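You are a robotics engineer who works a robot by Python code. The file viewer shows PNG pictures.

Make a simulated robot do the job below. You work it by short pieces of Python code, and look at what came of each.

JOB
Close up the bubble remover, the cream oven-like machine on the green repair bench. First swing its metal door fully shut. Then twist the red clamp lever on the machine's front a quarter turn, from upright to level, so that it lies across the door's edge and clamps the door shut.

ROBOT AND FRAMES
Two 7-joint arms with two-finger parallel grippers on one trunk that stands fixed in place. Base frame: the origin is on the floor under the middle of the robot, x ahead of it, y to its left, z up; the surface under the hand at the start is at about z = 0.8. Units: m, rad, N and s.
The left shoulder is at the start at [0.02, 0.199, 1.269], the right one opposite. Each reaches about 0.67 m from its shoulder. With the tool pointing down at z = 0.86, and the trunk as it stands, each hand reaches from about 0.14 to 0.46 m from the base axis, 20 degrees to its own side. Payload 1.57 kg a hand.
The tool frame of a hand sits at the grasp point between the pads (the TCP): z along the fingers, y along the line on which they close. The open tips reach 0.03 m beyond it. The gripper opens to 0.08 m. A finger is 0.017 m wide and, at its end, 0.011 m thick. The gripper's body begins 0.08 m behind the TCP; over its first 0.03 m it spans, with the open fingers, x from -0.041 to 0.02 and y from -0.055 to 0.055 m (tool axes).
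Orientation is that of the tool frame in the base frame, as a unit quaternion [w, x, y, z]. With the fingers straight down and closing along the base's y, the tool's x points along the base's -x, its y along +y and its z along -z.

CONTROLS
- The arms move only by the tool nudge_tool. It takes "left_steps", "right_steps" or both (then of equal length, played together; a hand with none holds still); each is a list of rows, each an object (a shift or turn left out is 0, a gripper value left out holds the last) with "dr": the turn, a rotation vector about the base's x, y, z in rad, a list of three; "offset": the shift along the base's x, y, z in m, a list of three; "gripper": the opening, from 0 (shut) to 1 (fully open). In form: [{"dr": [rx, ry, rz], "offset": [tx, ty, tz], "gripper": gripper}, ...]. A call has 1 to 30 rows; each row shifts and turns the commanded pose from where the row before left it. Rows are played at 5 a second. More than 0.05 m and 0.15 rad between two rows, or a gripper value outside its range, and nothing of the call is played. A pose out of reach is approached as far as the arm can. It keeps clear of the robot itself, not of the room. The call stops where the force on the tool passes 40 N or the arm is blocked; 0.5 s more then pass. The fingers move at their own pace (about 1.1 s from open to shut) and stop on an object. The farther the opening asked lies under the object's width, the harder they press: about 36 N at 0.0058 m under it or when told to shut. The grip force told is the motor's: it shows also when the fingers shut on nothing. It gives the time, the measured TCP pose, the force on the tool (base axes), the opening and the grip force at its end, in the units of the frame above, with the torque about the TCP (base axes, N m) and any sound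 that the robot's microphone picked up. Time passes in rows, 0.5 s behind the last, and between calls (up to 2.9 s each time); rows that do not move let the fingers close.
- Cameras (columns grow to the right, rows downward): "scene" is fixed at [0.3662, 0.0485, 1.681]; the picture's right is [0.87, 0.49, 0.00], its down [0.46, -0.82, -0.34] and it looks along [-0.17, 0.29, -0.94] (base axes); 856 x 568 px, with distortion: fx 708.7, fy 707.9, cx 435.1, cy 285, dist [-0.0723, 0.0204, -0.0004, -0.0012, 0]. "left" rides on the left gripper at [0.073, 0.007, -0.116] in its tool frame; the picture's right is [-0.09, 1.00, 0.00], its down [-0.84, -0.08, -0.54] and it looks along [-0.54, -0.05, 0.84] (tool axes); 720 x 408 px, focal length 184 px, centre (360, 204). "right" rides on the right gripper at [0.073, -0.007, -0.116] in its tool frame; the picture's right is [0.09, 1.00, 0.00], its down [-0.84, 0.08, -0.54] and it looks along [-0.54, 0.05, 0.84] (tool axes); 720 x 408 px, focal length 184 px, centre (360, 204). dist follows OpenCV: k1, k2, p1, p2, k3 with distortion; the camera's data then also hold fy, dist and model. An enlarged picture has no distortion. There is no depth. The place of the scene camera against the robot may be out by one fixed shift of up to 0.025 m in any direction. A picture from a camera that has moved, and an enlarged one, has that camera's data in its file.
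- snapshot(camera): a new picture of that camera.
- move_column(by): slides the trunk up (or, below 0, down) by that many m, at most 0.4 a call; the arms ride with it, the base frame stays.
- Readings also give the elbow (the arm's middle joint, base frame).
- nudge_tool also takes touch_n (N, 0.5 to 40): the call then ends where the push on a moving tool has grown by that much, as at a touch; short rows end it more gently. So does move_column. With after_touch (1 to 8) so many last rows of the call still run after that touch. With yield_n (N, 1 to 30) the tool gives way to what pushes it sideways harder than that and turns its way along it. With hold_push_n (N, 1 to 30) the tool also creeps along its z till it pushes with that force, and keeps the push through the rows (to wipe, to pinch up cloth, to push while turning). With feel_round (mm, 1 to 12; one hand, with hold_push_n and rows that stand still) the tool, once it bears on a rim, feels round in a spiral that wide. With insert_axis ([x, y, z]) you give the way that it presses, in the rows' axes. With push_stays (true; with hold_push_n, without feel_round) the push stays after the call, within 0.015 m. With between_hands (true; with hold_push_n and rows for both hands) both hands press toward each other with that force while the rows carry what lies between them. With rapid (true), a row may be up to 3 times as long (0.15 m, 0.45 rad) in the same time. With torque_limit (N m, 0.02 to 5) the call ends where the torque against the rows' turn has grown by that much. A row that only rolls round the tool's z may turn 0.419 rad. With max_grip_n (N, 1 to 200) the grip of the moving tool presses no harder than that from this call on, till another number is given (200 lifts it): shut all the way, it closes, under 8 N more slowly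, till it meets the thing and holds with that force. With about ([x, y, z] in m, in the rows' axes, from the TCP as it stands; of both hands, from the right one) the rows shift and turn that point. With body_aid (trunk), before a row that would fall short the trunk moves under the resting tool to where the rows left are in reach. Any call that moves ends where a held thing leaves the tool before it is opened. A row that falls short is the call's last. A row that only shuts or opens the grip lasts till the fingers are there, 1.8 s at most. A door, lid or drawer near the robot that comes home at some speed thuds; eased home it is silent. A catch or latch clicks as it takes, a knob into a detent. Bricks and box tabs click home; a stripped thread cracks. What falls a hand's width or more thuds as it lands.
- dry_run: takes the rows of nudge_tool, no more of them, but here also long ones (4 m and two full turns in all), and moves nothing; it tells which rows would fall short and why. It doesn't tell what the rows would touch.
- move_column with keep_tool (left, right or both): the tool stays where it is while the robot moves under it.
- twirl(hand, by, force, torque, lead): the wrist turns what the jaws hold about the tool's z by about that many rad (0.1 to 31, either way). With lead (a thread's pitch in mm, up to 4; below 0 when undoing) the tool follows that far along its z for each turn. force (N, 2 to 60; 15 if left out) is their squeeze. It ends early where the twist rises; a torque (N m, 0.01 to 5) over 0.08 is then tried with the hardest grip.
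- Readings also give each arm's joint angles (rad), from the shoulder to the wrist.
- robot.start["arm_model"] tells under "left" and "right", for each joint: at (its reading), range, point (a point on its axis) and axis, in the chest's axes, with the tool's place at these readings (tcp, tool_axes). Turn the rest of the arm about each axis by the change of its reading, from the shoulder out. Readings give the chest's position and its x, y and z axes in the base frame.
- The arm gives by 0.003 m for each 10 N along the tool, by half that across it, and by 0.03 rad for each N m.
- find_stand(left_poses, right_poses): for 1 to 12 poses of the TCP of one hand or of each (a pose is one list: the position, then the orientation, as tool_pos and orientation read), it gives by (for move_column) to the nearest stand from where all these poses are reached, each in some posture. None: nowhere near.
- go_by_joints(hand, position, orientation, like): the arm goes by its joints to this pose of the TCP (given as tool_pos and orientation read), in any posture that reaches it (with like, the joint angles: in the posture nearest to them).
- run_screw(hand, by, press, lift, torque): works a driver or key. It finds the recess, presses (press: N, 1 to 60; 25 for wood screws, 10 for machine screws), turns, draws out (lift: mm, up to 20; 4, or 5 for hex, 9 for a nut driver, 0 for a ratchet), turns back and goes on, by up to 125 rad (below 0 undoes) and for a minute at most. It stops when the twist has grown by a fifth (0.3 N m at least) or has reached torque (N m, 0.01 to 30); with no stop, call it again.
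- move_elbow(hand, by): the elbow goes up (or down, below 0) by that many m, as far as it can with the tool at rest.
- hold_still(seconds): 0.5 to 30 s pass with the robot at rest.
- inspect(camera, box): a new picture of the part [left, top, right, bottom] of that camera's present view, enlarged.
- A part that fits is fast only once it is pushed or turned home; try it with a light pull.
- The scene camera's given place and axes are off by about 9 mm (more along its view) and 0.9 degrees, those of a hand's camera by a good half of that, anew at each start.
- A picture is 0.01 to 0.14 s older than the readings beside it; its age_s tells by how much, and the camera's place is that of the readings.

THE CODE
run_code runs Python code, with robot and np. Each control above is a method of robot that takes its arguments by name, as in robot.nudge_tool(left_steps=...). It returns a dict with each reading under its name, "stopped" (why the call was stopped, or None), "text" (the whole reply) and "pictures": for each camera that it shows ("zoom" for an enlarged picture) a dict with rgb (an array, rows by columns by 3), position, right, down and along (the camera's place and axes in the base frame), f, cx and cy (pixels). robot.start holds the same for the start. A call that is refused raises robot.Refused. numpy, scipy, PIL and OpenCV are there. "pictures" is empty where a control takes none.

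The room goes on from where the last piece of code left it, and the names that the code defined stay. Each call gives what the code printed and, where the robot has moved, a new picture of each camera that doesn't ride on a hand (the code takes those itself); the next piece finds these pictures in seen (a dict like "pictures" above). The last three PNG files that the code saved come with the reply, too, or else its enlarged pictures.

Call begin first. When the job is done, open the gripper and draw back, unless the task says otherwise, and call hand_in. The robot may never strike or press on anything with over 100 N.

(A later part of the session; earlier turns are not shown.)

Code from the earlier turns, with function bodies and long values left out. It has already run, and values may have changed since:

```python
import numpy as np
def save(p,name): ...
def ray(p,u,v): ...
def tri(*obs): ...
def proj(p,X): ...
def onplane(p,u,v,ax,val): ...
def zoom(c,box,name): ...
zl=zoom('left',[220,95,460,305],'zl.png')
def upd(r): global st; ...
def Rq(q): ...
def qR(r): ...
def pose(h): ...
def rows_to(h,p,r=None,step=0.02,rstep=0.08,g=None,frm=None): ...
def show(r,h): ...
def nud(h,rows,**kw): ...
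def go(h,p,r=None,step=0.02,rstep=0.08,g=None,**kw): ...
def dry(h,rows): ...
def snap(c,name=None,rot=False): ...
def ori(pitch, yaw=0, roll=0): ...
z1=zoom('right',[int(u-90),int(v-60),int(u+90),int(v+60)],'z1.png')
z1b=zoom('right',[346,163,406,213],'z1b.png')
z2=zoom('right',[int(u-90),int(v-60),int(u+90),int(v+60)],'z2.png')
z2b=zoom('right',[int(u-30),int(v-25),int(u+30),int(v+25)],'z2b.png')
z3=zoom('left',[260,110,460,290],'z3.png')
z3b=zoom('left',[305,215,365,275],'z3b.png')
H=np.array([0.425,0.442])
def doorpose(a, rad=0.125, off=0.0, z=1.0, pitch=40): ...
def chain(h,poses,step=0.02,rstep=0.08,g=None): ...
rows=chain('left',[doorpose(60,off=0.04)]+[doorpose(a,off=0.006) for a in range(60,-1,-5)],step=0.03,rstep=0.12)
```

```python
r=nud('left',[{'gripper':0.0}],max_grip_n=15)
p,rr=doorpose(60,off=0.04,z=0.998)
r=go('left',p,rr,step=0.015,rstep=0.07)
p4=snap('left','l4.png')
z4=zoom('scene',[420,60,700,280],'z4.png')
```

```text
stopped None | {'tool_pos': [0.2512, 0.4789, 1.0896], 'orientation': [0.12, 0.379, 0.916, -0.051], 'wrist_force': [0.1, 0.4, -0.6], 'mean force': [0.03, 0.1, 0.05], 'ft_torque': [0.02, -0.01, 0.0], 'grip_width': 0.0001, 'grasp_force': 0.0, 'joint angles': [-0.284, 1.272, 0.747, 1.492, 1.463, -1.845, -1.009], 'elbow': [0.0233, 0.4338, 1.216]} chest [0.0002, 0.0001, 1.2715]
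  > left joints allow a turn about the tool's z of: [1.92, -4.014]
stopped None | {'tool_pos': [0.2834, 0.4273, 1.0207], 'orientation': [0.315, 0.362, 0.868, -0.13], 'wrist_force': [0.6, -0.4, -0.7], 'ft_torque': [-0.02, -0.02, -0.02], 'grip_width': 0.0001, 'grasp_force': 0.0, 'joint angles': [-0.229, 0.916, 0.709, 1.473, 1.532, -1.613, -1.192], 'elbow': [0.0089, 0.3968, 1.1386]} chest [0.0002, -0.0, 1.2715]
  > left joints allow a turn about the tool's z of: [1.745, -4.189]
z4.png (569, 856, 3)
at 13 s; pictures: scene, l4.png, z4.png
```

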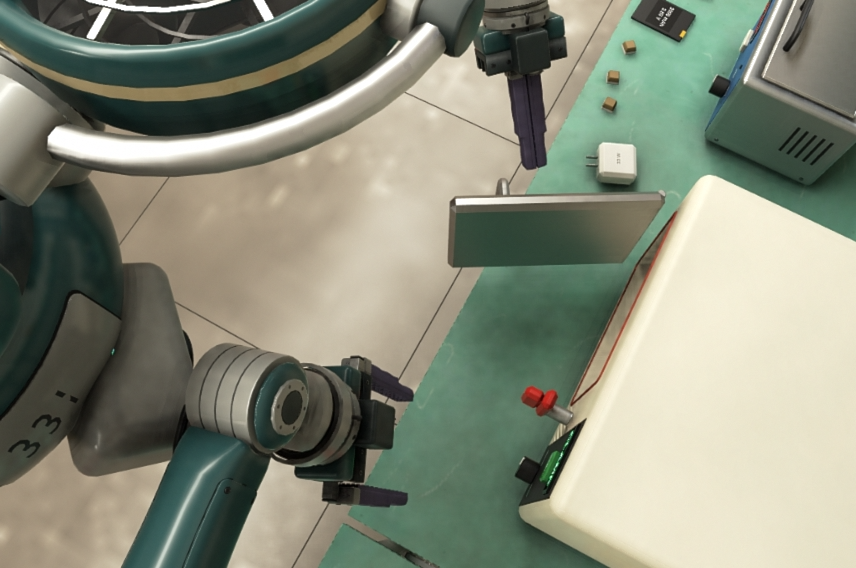

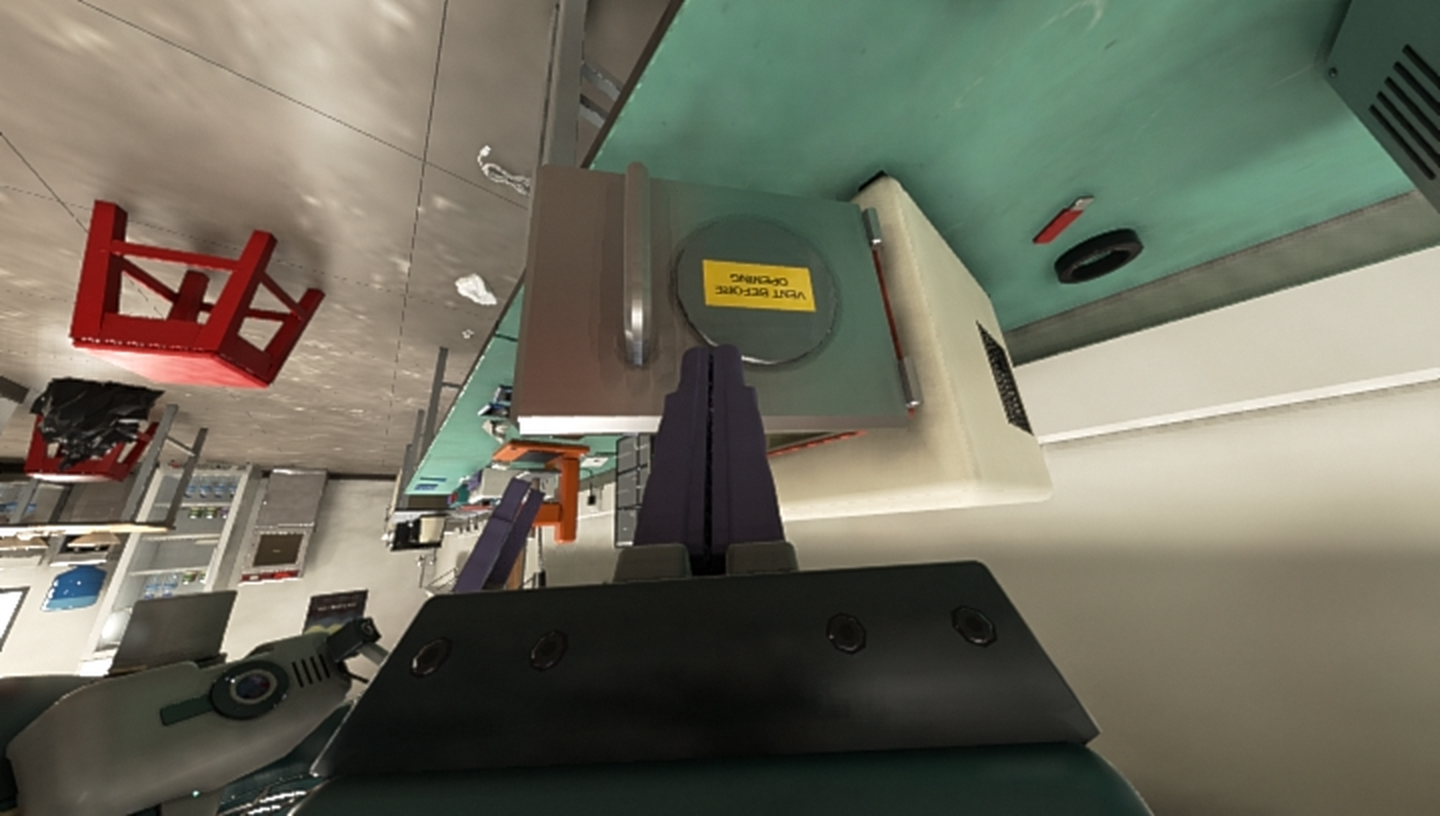

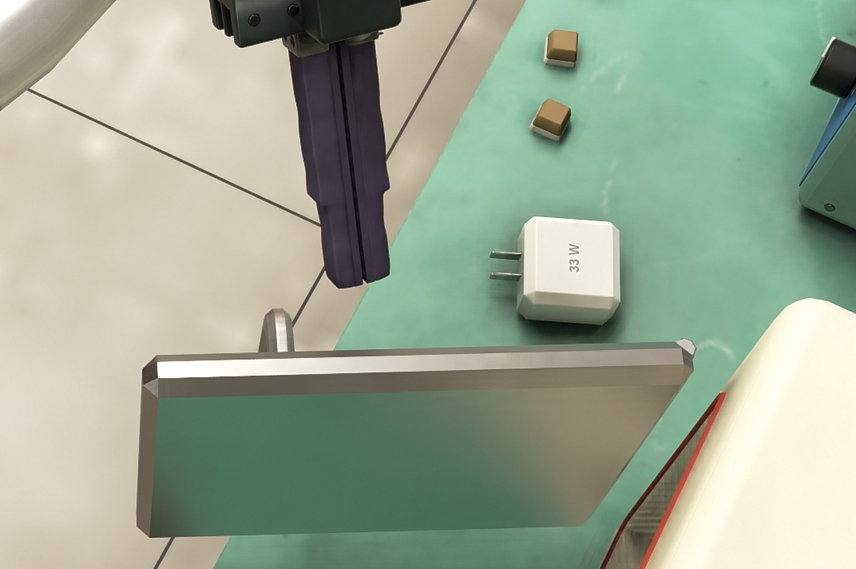

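```python
print('top free outer',tri((p4,520/2,417/2),(zl,279,70)))
print('knuckle top',tri((p4,912/2,404/2),(zl,469,293)))
print('label',tri((p4,703/2,260/2),(zl,387,138),(z3,339,147)),tri((p4,815/2,311/2),(z3,423,181),(zl,430,205)))
rows=chain('left',[doorpose(60,off=0.007,z=0.996)]+[doorpose(a,off=0.007,z=0.996) for a in np.arange(58,34,-2)],step=0.005)
print(len(rows))
r=nud('left',rows,touch_n=10)
```

```text
top free outer (array([0.2389, 0.3336, 1.0068]), [0.0, 0.0])
knuckle top (array([0.4295, 0.4426, 0.9996]), [0.0003, 0.0003])
label (array([0.319 , 0.3815, 0.9089]), [0.0017, 0.0021, 0.0032]) (array([0.3754, 0.4166, 0.9414]), [0.0026, 0.0022, 0.0005])
19
stopped None | {'tool_pos': [0.3302, 0.3544, 1.02], 'orientation': [0.334, 0.22, 0.913, -0.079], 'wrist_force': [0.7, 0.4, -0.2], 'ft_torque': [-0.03, 0.02, -0.02], 'grip_width': 0.0001, 'grasp_force': 0.1, 'joint angles': [-0.227, 0.747, 0.559, 1.953, 1.215, -1.398, -0.539], 'elbow': [0.0036, 0.3704, 1.1056]} chest [0.0002, 0.0002, 1.2715]
  > left joints allow a turn about the tool's z of: [2.443, -3.84]
at 17 s; pictures: scene
```

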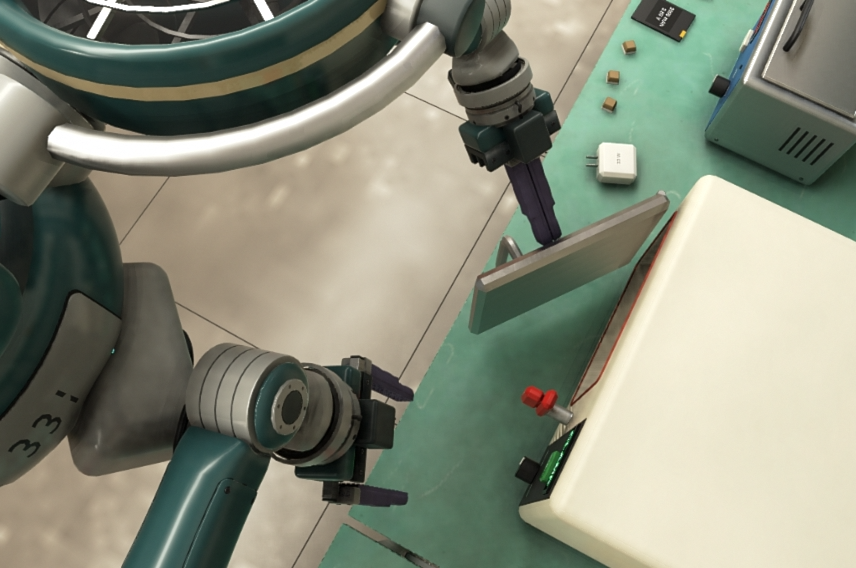

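```python
rows=chain('left',[doorpose(a,off=0.007,z=0.992) for a in np.arange(34,7,-2)],step=0.007)
print(len(rows))
r=nud('left',rows,touch_n=8)
z5=zoom('scene',[480,160,760,460],'z5.png')
p5=snap('left','l5.png')
p5r=snap('right','r5.png')
```

```text
14
stopped None | {'tool_pos': [0.3798, 0.3211, 1.0142], 'orientation': [0.342, 0.048, 0.938, -0.019], 'wrist_force': [-0.2, 0.0, -0.8], 'ft_torque': [0.04, -0.02, 0.01], 'grip_width': 0.0001, 'grasp_force': 0.0, 'joint angles': [-0.007, 0.63, 0.239, 2.066, 0.71, -1.395, 0.023], 'elbow': [0.0437, 0.3451, 1.0828]} chest [0.0003, -0.0, 1.2715]
  > left joints allow a turn about the tool's z of: [3.665, -3.491]
z5.png (569, 856, 3)
at 20 s; pictures: scene, z5.png, l5.png, r5.png
```

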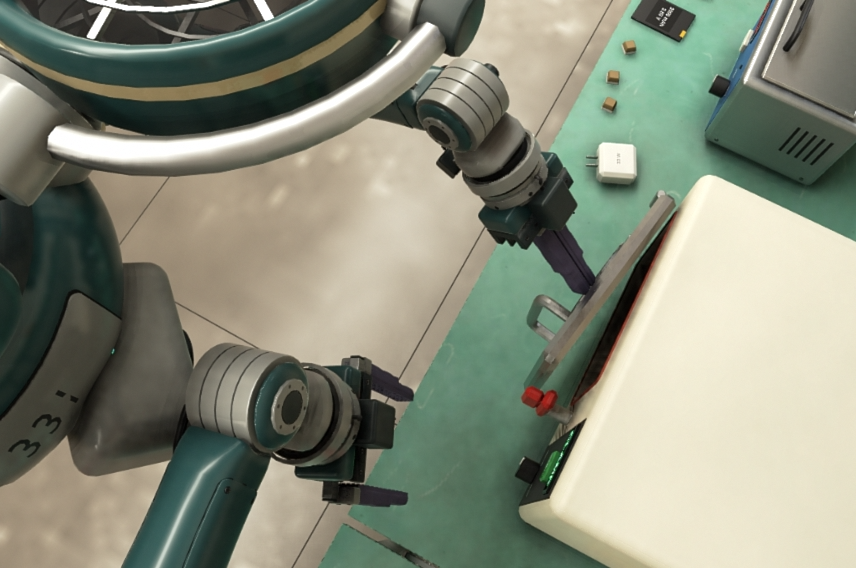

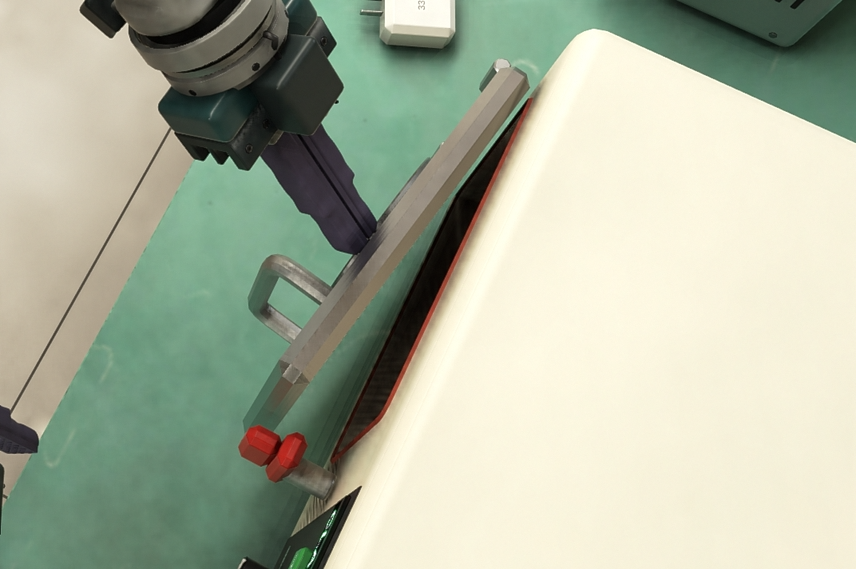

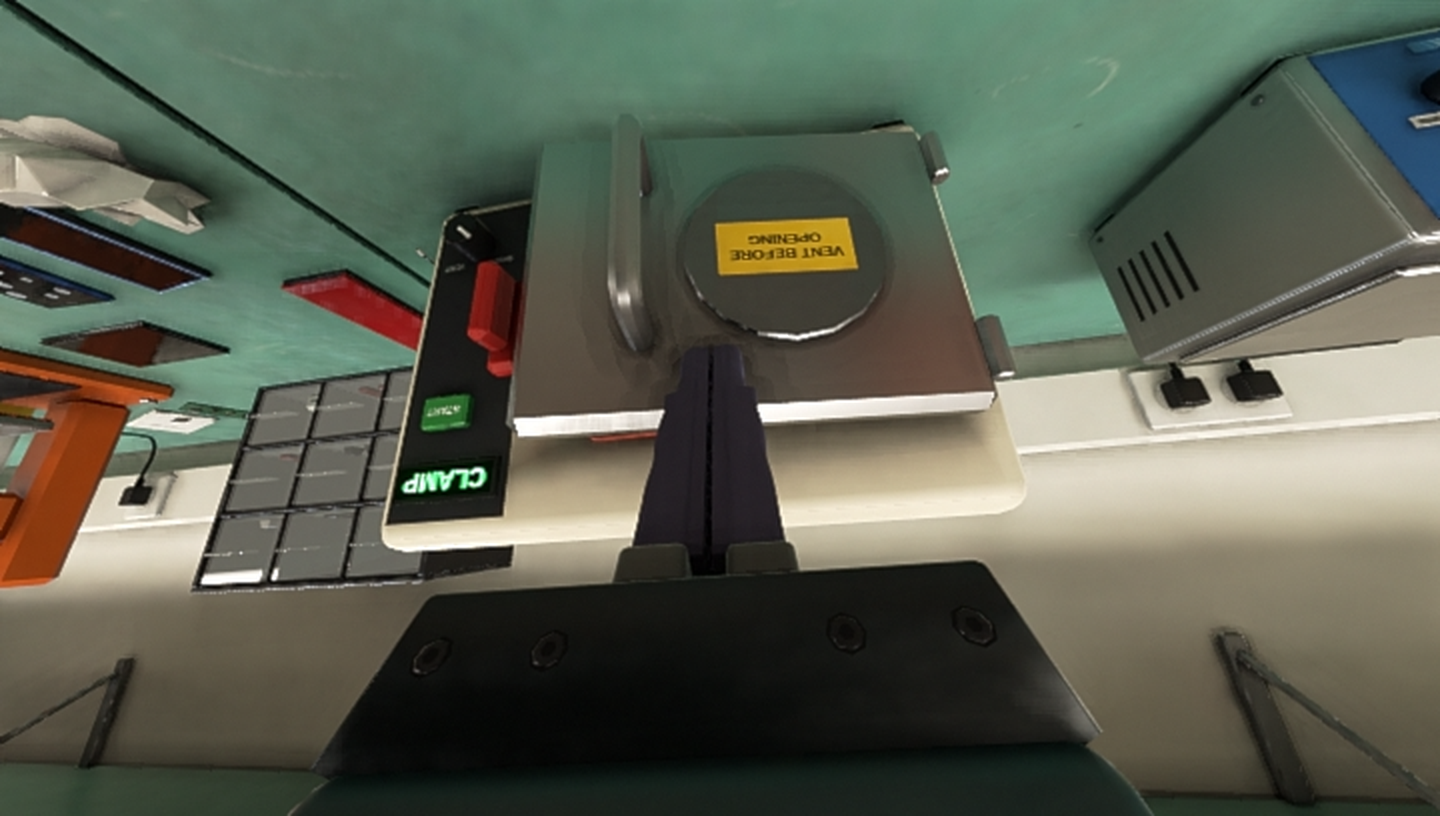

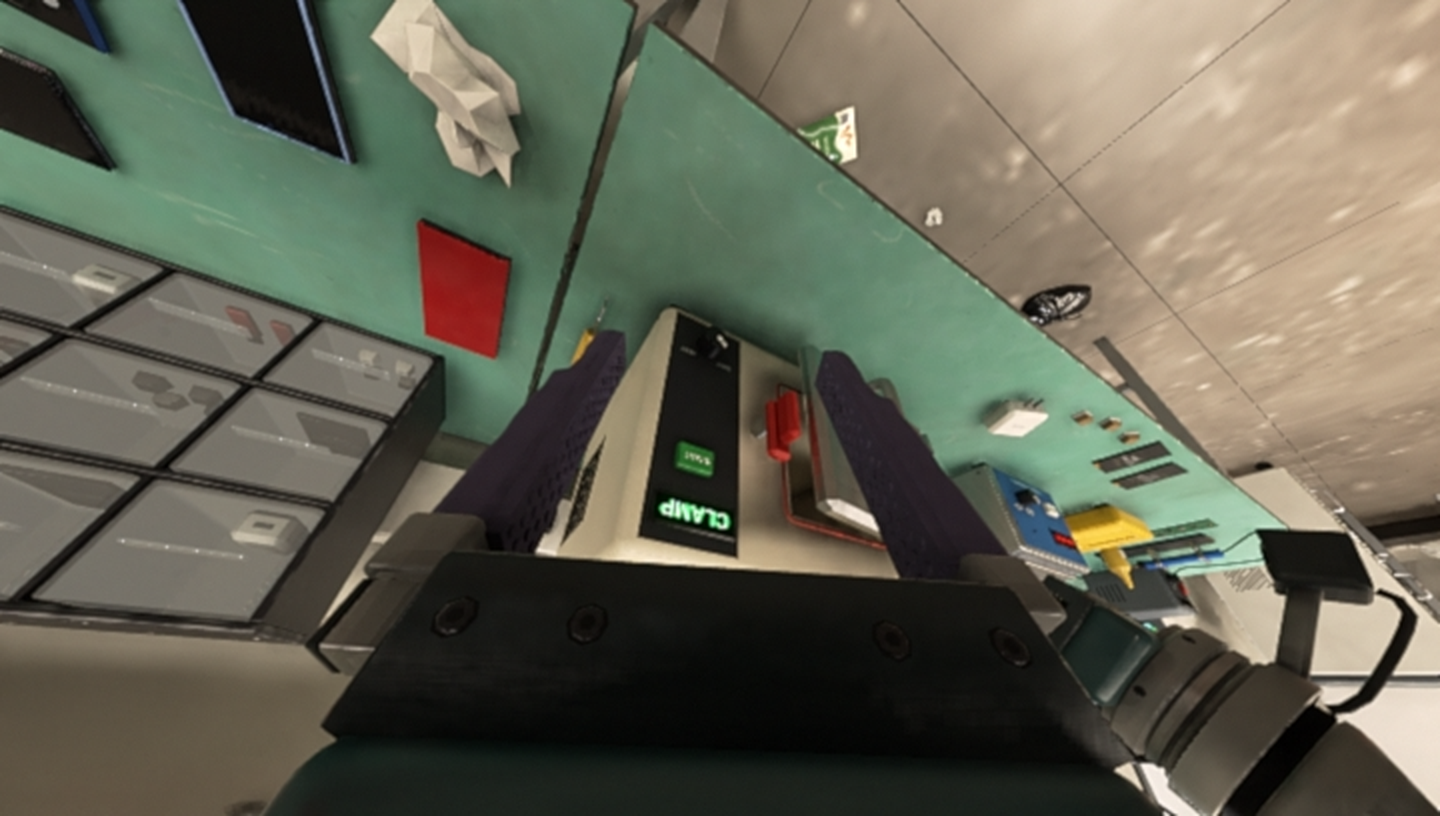

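```python
r=nud('left',[{'offset':[0.0012,-0.0001,0]}]*24,touch_n=5)
r=upd(robot.hold_still(seconds=0.6));show(r,'left')
z6=zoom('scene',[480,160,760,460],'z6.png')
z6r=zoom('right',[350,160,470,280],'z6r.png')
```

```text
stopped stopped in row 21 (left hand): the force on the tool changed by as much as was asked; the commanded pose now lies on the row's line, as far along as the tool got | {'tool_pos': [0.4012, 0.3205, 1.0138], 'orientation': [0.341, 0.049, 0.939, -0.019], 'wrist_force': [-2.3, -0.1, 0.9], 'ft_torque': [-0.02, 0.01, 0.02], 'grip_width': 0.0001, 'grasp_force': 0.2, 'joint angles': [0.103, 0.628, 0.162, 1.967, 0.689, -1.386, 0.016], 'elbow': [0.0638, 0.3441, 1.0856]} chest [-0.0001, -0.0, 1.2715]
  > left joints allow a turn about the tool's z of: [3.665, -3.491]
  > stopped in row 21 (left hand): the force on the tool changed by as much as was asked; the commanded pose now lies on the row's line, as far along as the tool got
stopped None | {'tool_pos': [0.4012, 0.3205, 1.0138], 'orientation': [0.341, 0.049, 0.939, -0.019], 'wrist_force': [-2.3, -0.9, 0.4], 'mean force': [-2.33, -0.73, 0.61], 'ft_torque': [0.03, 0.03, -0.02], 'grip_width': 0.0001, 'grasp_force': 0.0, 'joint angles': [0.103, 0.628, 0.162, 1.967, 0.689, -1.386, 0.016], 'elbow': [0.0638, 0.3441, 1.0856]} chest [-0.0001, -0.0, 1.2715]
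z6.png (569, 856, 3)
z6r.png (408, 720, 3)
at 26 s; pictures: scene, z6.png, z6r.png
```

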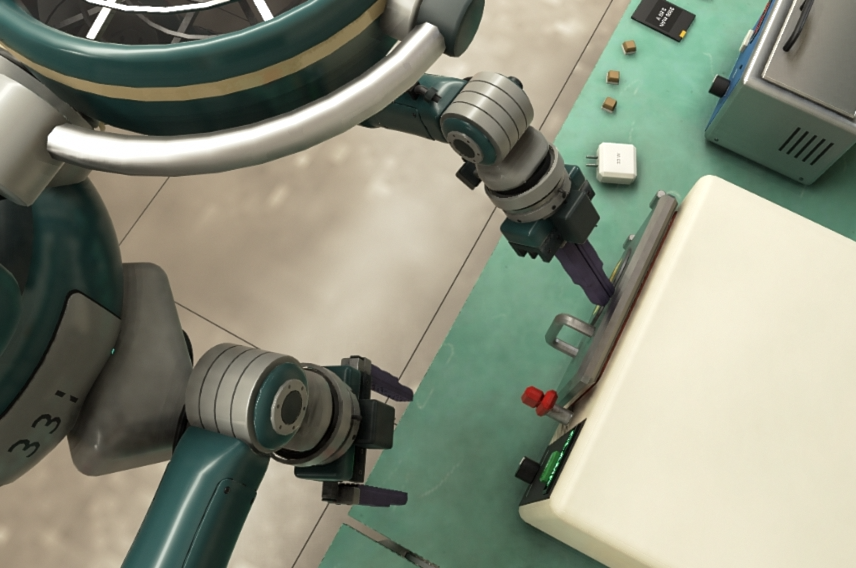

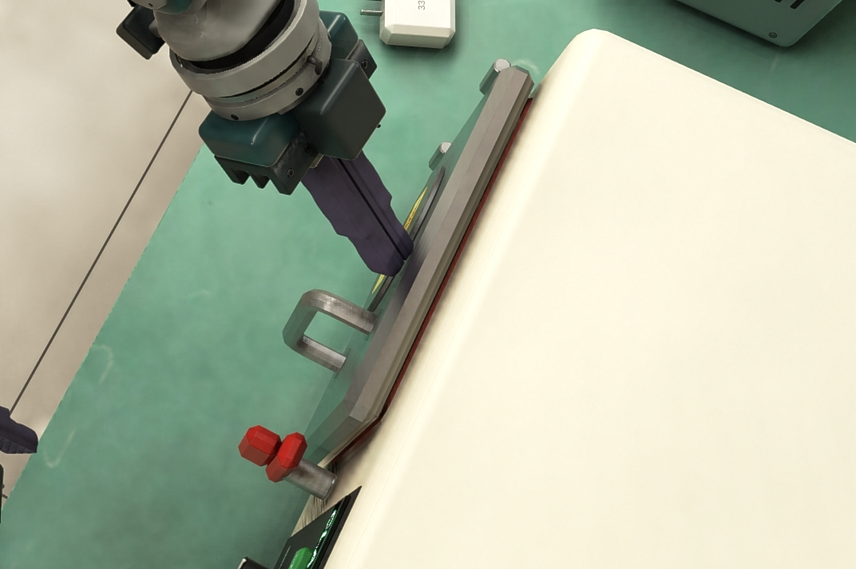

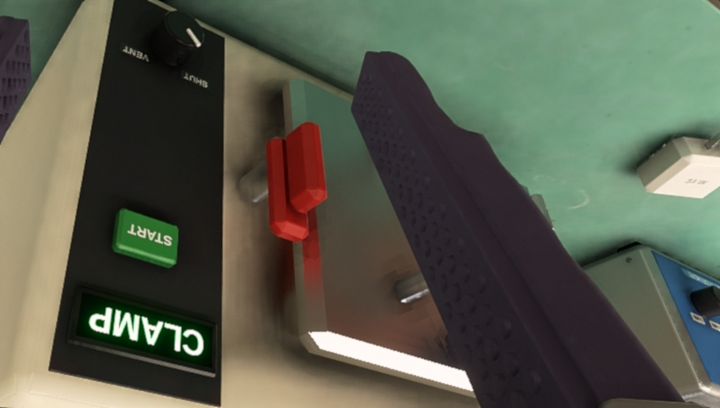

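```python
r=nud('left',[{'offset':[0.0005,0,0]}]*8,touch_n=6)
za=zoom('scene',[540,330,640,430],'za.png')
r=nud('left',[{'offset':[-0.001,0,0]}]*5+[{'offset':[-0.005,0,0]}]*5)
r=upd(robot.hold_still(seconds=2))
zb=zoom('scene',[540,330,640,430],'zb.png')
p7=snap('left','l7.png')
```

```text
stopped stopped in row 6 (left hand): the force on the tool changed by as much as was asked; the commanded pose now lies on the row's line, as far along as the tool got | {'tool_pos': [0.4014, 0.3204, 1.0141], 'orientation': [0.338, 0.048, 0.94, -0.019], 'wrist_force': [-2.8, 0.3, 0.5], 'ft_torque': [0.04, 0.05, 0.02], 'grip_width': 0.0001, 'grasp_force': 0.2, 'joint angles': [0.112, 0.63, 0.155, 1.963, 0.688, -1.395, 0.021], 'elbow': [0.0678, 0.3411, 1.0844]} chest [-0.0002, 0.0001, 1.2715]
  > left joints allow a turn about the tool's z of: [3.665, -3.491]
  > stopped in row 6 (left hand): the force on the tool changed by as much as was asked; the commanded pose now lies on the row's line, as far along as the tool got
za.png (569, 856, 3)
stopped None | {'tool_pos': [0.3731, 0.3202, 1.0143], 'orientation': [0.339, 0.048, 0.939, -0.019], 'wrist_force': [0.5, -0.1, -0.1], 'ft_torque': [0.03, 0.01, -0.02], 'grip_width': 0.0001, 'grasp_force': 0.2, 'joint angles': [-0.035, 0.635, 0.251, 2.098, 0.716, -1.405, 0.037], 'elbow': [0.0371, 0.3437, 1.0818]} chest [0.0001, 0.0001, 1.2715]
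  > left joints allow a turn about the tool's z of: [3.665, -3.316]
zb.png (569, 856, 3)
at 32 s; pictures: scene, za.png, zb.png, l7.png
```

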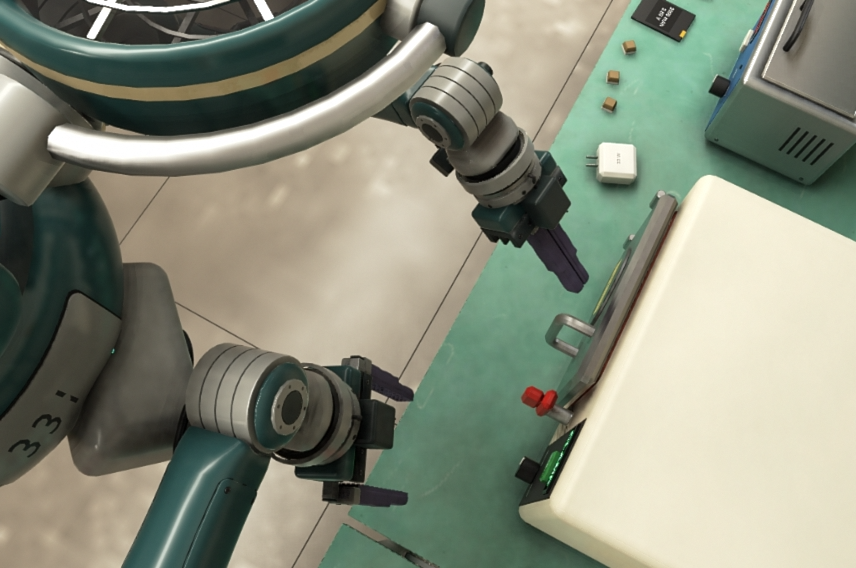

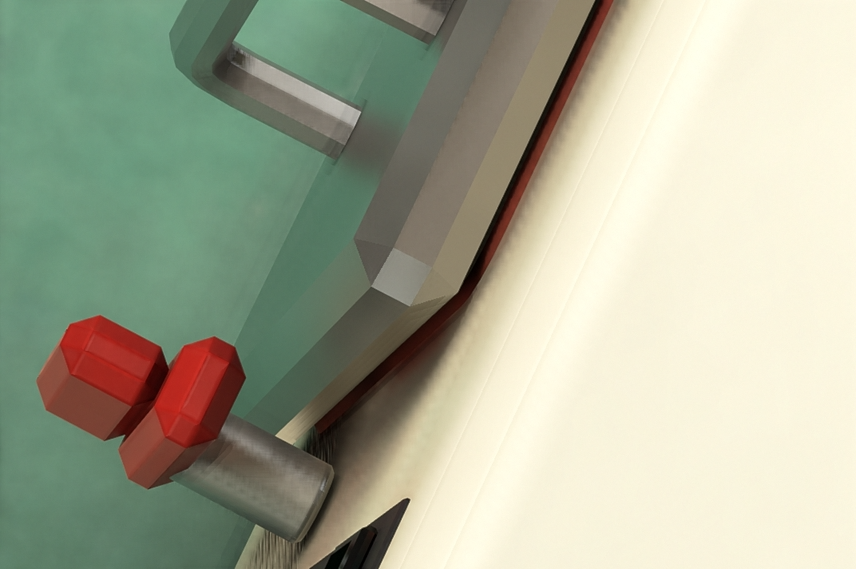

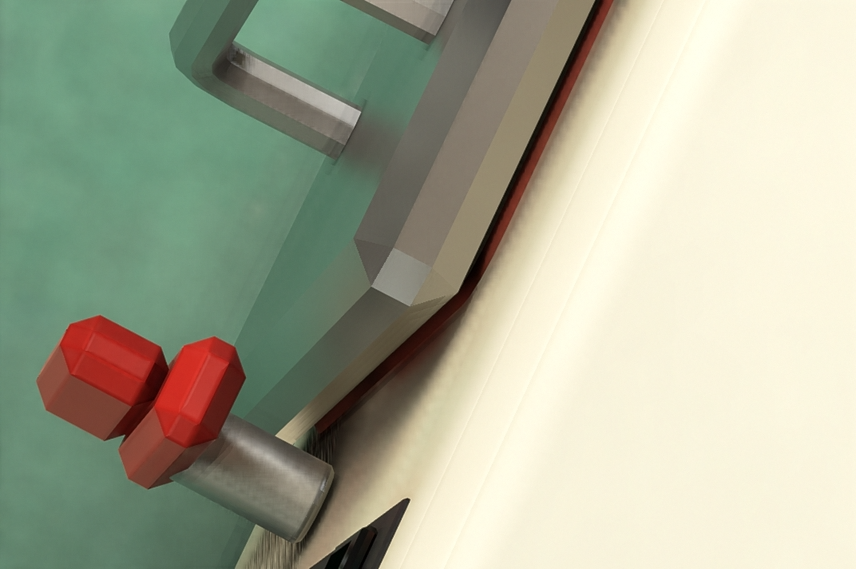

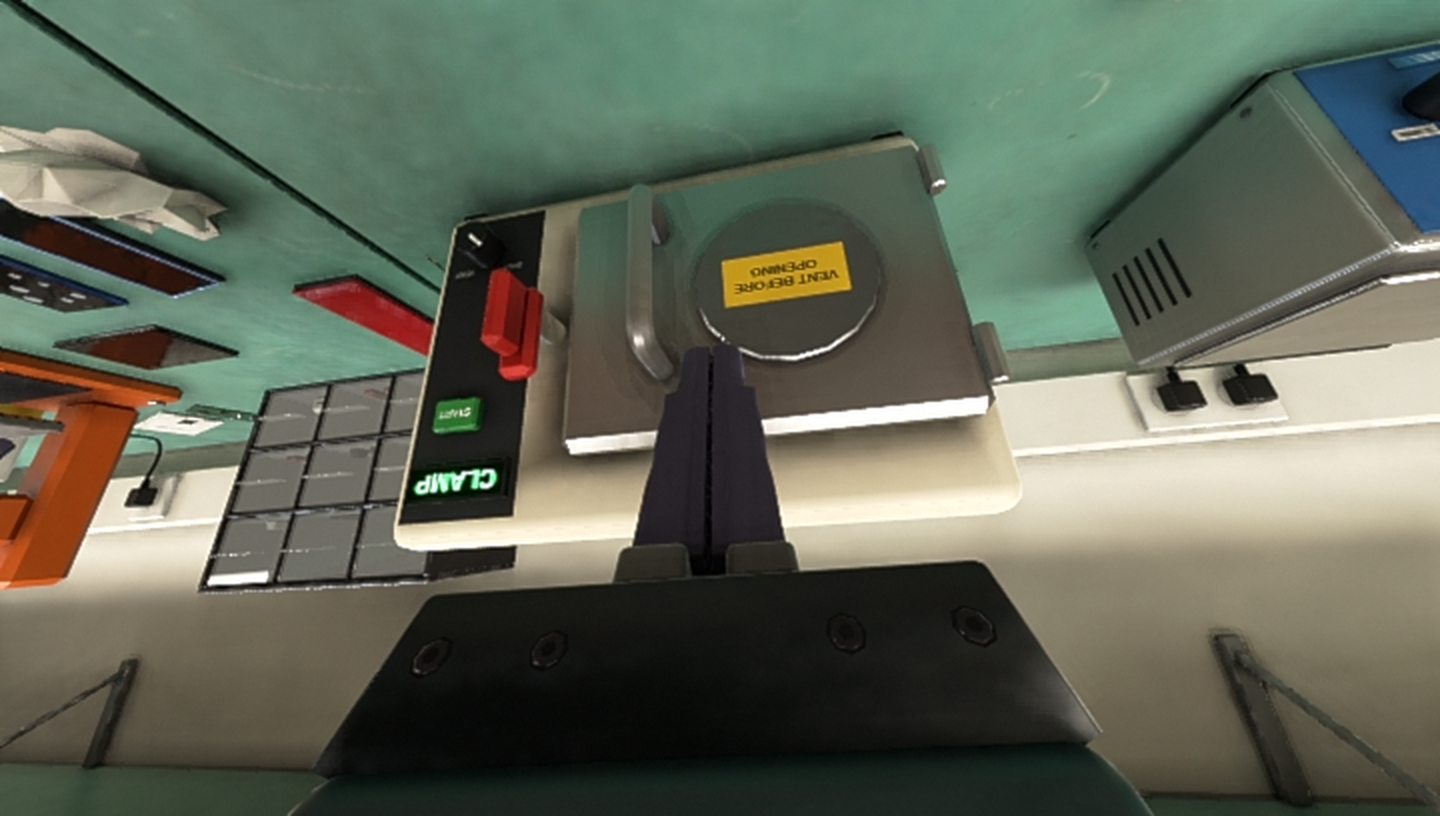

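```python
rows=chain('right',[([0.33,0.07,1.07],ori(12,20)),([0.35,-0.04,1.08],ori(12,25))])
dry('right',rows)
rows=chain('left',[([0.33,0.30,1.01],ori(50,0)),([0.31,0.202,0.95],ori(90,0)),([0.372,0.202,0.938],ori(90,0)),([0.372,0.202,0.938],ori(90,0,-95))],step=0.04,rstep=0.14)
print(len(rows));dry('left',rows)
print(ori(90,0,-90).as_matrix().round(2))
```

```text
right hand would fall short: row 1, 2, 3, 4, 5, 6, 7, 8, 9 (row 1: the arm would meet the robot's body; short by 0.01 m and 0.035 rad; another posture of the arm reaches the last pose; with body_aid the robot looks for a place from which the rows are in reach)
21
every row is in reach
[[ 0. -0.  1.]
 [-1.  0.  0.]
 [-0. -1. -0.]]
at 32 s; pictures: scene
```

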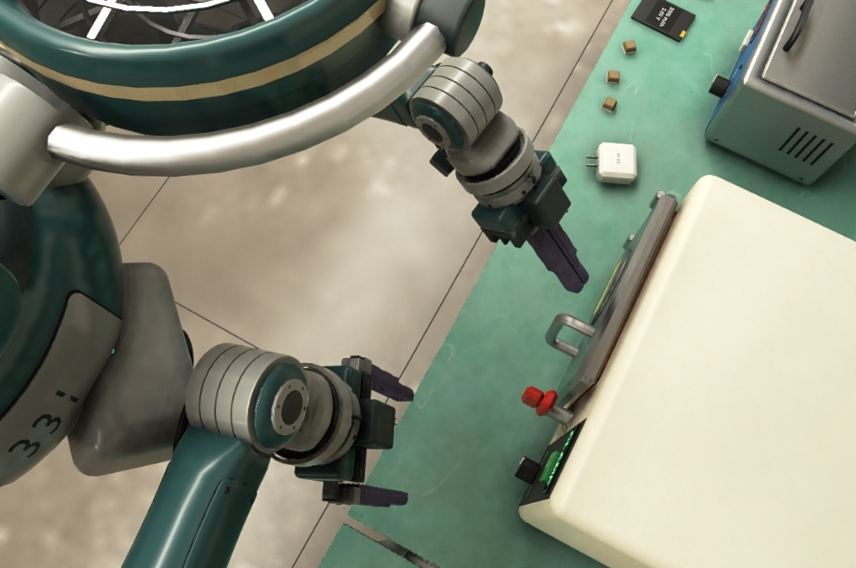

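```python
p0,r0=pose('right')
for name,ps in {'fwd':[(p0+[0.04,0,0],r0),(p0+[0.05,-0.13,0.0],r0)],
 'back-trace':[([0.309,0.099,1.0318],ori(20,25)),([0.335,0.099,1.03],ori(15,25)),([0.35,-0.04,1.03],ori(15,25))],
 'down':[(p0+[0.02,0,-0.02],r0),(p0+[0.04,-0.13,-0.02],r0)],
 'pitch':[(p0,ori(5,25)),(p0+[0.03,-0.13,0],ori(5,25))]}.items():
    print(name);dry('right',chain('right',ps))
```

```text
fwd
every row is in reach
back-trace
every row is in reach
down
every row is in reach
pitch
every row is in reach
at 32 s; pictures: scene
```

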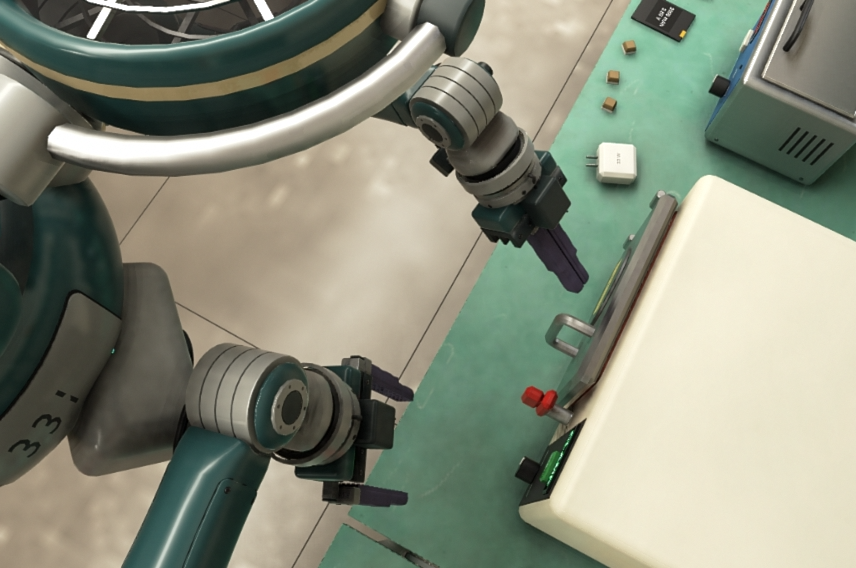

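```python
r=nud('right',chain('right',[(p0+[0.04,0,0],r0),(p0+[0.05,-0.14,0.0],r0)]))
rows=chain('left',[([0.325,0.31,1.01],ori(45,0)),([0.315,0.202,0.945],ori(90,0))],step=0.02,rstep=0.07,g=0.55)
print(len(rows))
r=nud('left',rows)
p8=snap('left','l8.png')
u,v=proj(p8,[0.39,0.202,0.94]);print(u,v)
z8=zoom('left',[int(u-70),int(v-60),int(u+70),int(v+60)],'z8.png')
```

```text
stopped None | {'tool_pos': [0.3585, -0.0491, 1.0345], 'orientation': [0.173, -0.219, 0.959, 0.039], 'wrist_force': [-0.1, -0.1, -0.6], 'ft_torque': [-0.03, 0.04, 0.0], 'grip_width': 0.0799, 'grasp_force': 0.1, 'joint angles': [1.534, 0.518, -1.693, 1.958, -1.965, 1.271, -2.079], 'elbow': [0.2382, -0.2951, 1.2619]} chest [0.0002, 0.0001, 1.2715]
  > right joints allow a turn about the tool's z of: [5.585, -0.873]
15
stopped None | {'tool_pos': [0.3153, 0.2012, 0.9459], 'orientation': [0.707, -0.002, 0.707, 0.001], 'wrist_force': [0.0, -1.1, 0.9], 'ft_torque': [-0.02, 0.0, -0.02], 'grip_width': 0.0441, 'grasp_force': 0.1, 'joint angles': [-0.574, 0.075, -0.059, 1.742, 0.234, 0.414, -0.182], 'elbow': [-0.0887, 0.2175, 1.0591]} chest [0.0002, 0.0001, 1.2715]
  > left joints allow a turn about the tool's z of: [1.745, -3.84]
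358.7689172658636 160.18819916684492
z8.png (408, 720, 3)
at 37 s; pictures: scene, l8.png, z8.png
```

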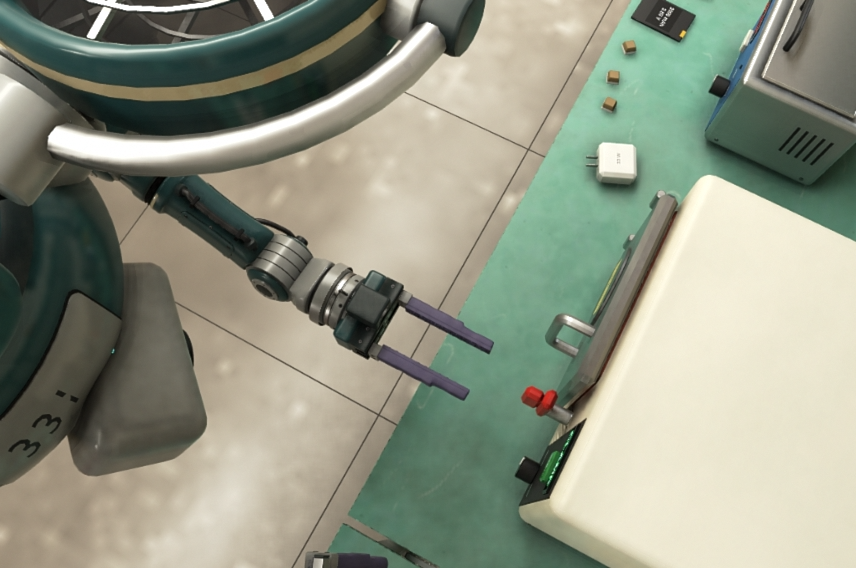

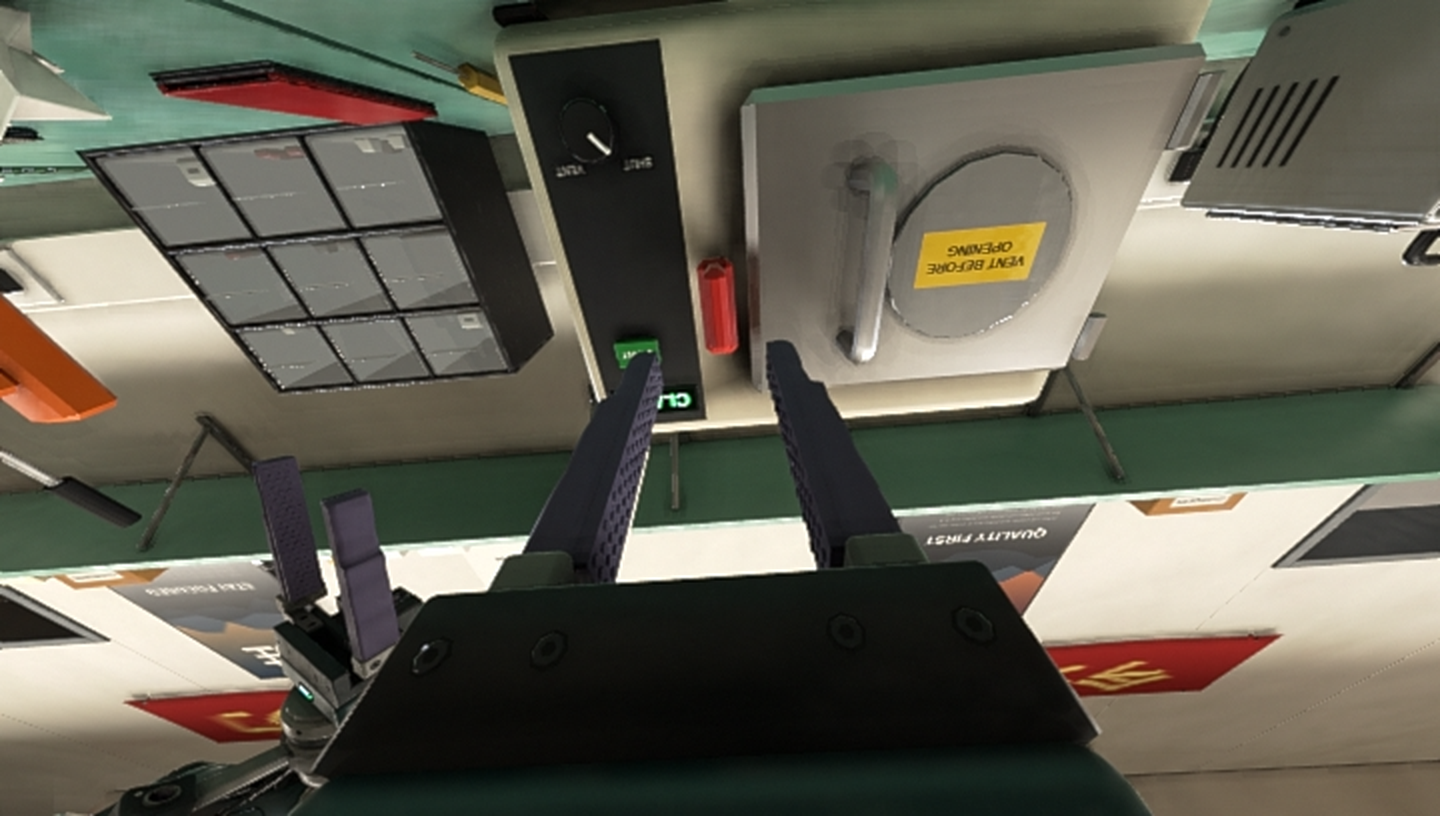

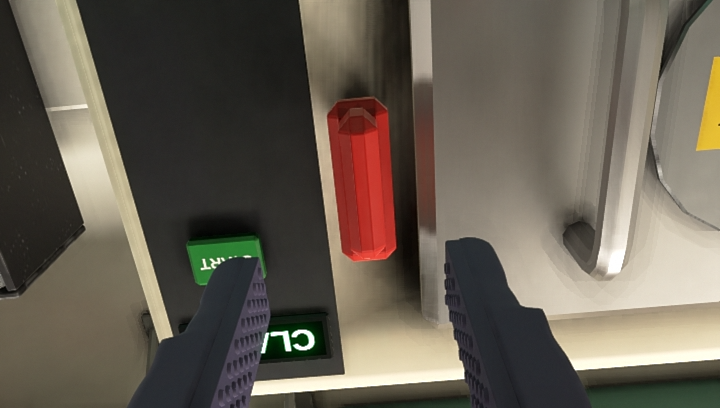

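```python
def yz_line(obs):
    A=[];b=[]
    for p,u,v in obs:
        o,d=ray(p,u,v);n=np.array([-d[2],d[1]]);n/=np.linalg.norm(n);A.append(n);b.append(n@o[1:])
    A=np.array(A);b=np.array(b);x=np.linalg.lstsq(A,b,rcond=None)[0];return x.round(4),(A@x-b).round(4)
print('shaft',yz_line([(z3b,396,191),(z3b,438,205),(z2b,207,226),(z8,358,150)]))
print('fin top front',tri((z3b,320,241),(z8,369,250)),tri((z1b,385,231),(z2b,365,237),(z3b,320,241),(z8,369,250)))
print('fin bot front',tri((z3b,323,142),(z8,358,128)),tri((z1b,385,88),(z2b,350,62),(z3b,323,142),(z8,358,128)))
print('label',tri((p7,722/2,261/2),(p8,922/2,234/2)),tri((p7,724/2,307/2),(p8,914/2,288/2)))
print('door corners',tri((p7,580/2,209/2),(p8,755/2,101/2)),tri((p7,566/2,439/2),(p8,766/2,388/2)))
p9=snap('right','r9.png')
u,v=proj(p9,[0.39,0.202,0.94]);print(u,v)
z9=zoom('right',[int(u-45),int(v-40),int(u+45),int(v+40)],'z9.png')
z8b=zoom('left',[328,120,388,185],'z8b.png')
```

```text
shaft (array([0.201 , 0.9342]), array([ 0.0003, -0.0004, -0.0002, -0.0003]))
fin top front (array([0.3933, 0.1999, 0.9604]), [0.0041, 0.0041]) (array([0.3925, 0.2024, 0.9618]), [0.0018, 0.0013, 0.0044, 0.0048])
fin bot front (array([0.3899, 0.2001, 0.92  ]), [0.0043, 0.0043]) (array([0.3902, 0.2024, 0.9217]), [0.0032, 0.001, 0.0049, 0.0048])
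label (array([0.4227, 0.3185, 0.9125]), [0.0003, 0.0003]) (array([0.4223, 0.3187, 0.9425]), [0.0007, 0.0007])
door corners (array([0.425 , 0.2266, 0.8483]), [0.0023, 0.0023]) (array([0.4257, 0.2284, 1.0069]), [0.0025, 0.0025])
479.6515202590467 216.68796609022783
z9.png (408, 720, 3)
z8b.png (408, 720, 3)
at 37 s; pictures: r9.png, z9.png, z8b.png
```

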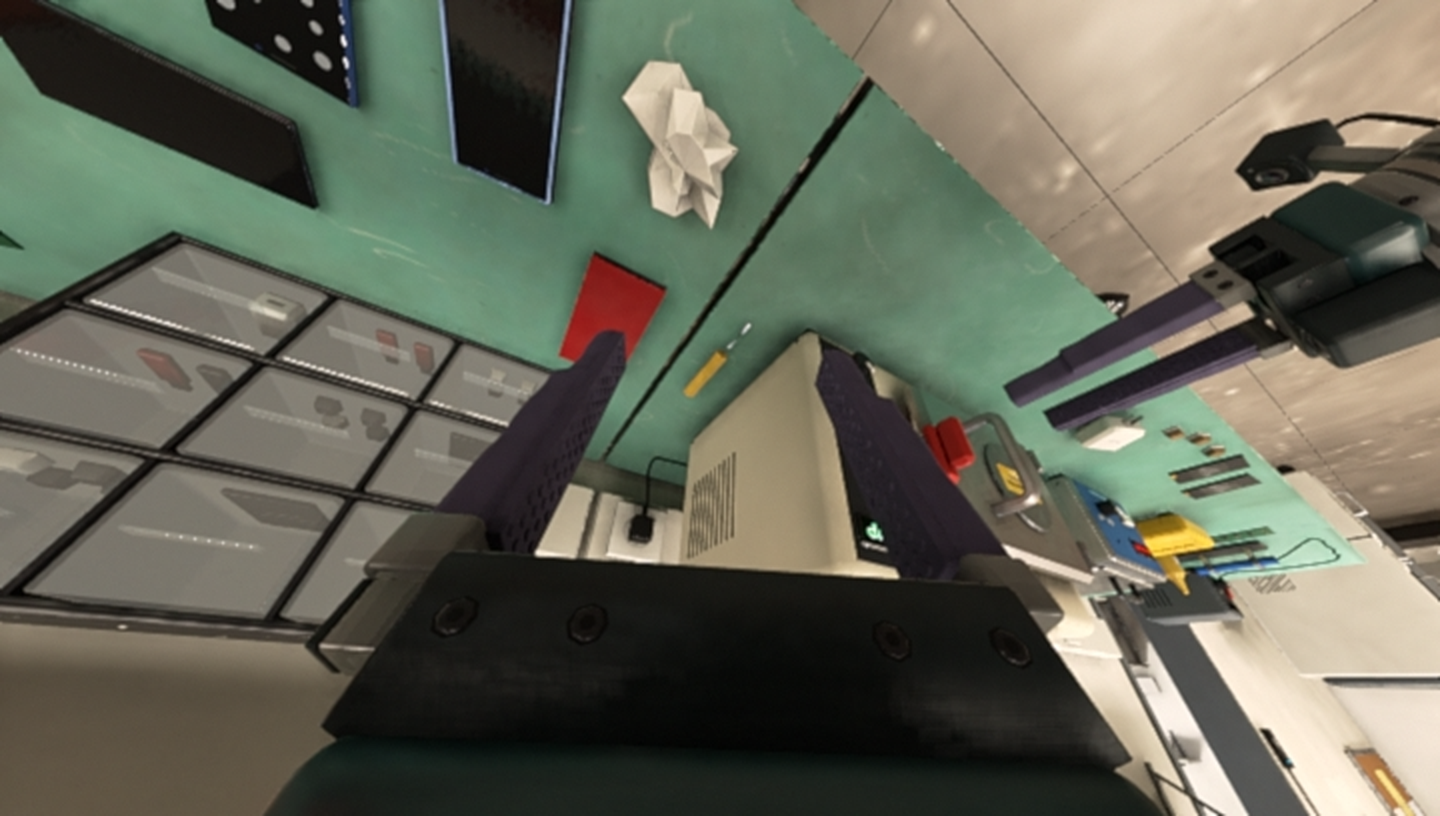

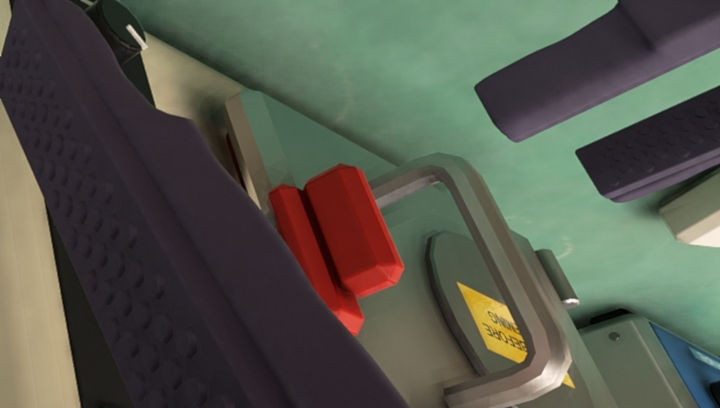

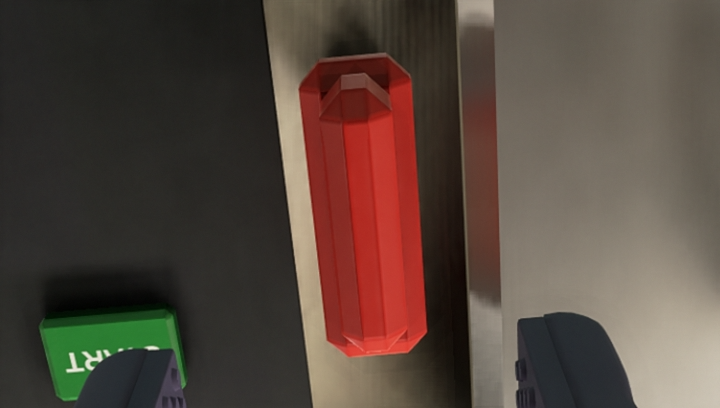

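```python
print([onplane(z8b,u,v,0,0.387) for u,v in[(355,90),(374,340)]])
rows=chain('left',[([0.335,0.201,0.930],ori(90,0)),([0.370,0.201,0.930],ori(90,0))],step=0.004,g=0.45)
r=nud('left',rows,touch_n=4)
za=zoom('scene',[480,340,600,440],'za.png')
zb=zoom('right',[440,175,520,250],'zb.png')
zc=zoom('left',[300,130,420,230],'zc.png')
```

```text
[array([0.387 , 0.203 , 0.9129]), array([0.387 , 0.2022, 0.9549])]
stopped None | {'tool_pos': [0.3692, 0.2011, 0.93], 'orientation': [0.708, 0.001, 0.706, -0.002], 'wrist_force': [0.6, -0.7, -0.6], 'ft_torque': [-0.01, 0.04, 0.0], 'grip_width': 0.0357, 'grasp_force': 0.0, 'joint angles': [-0.337, 0.079, -0.073, 1.52, 0.234, 0.401, -0.164], 'elbow': [-0.0363, 0.2176, 1.0412]} chest [0.0002, 0.0001, 1.2715]
  > left joints allow a turn about the tool's z of: [2.094, -3.84]
za.png (569, 856, 3)
zb.png (408, 720, 3)
zc.png (408, 720, 3)
at 41 s; pictures: scene, za.png, zb.png, zc.png
```

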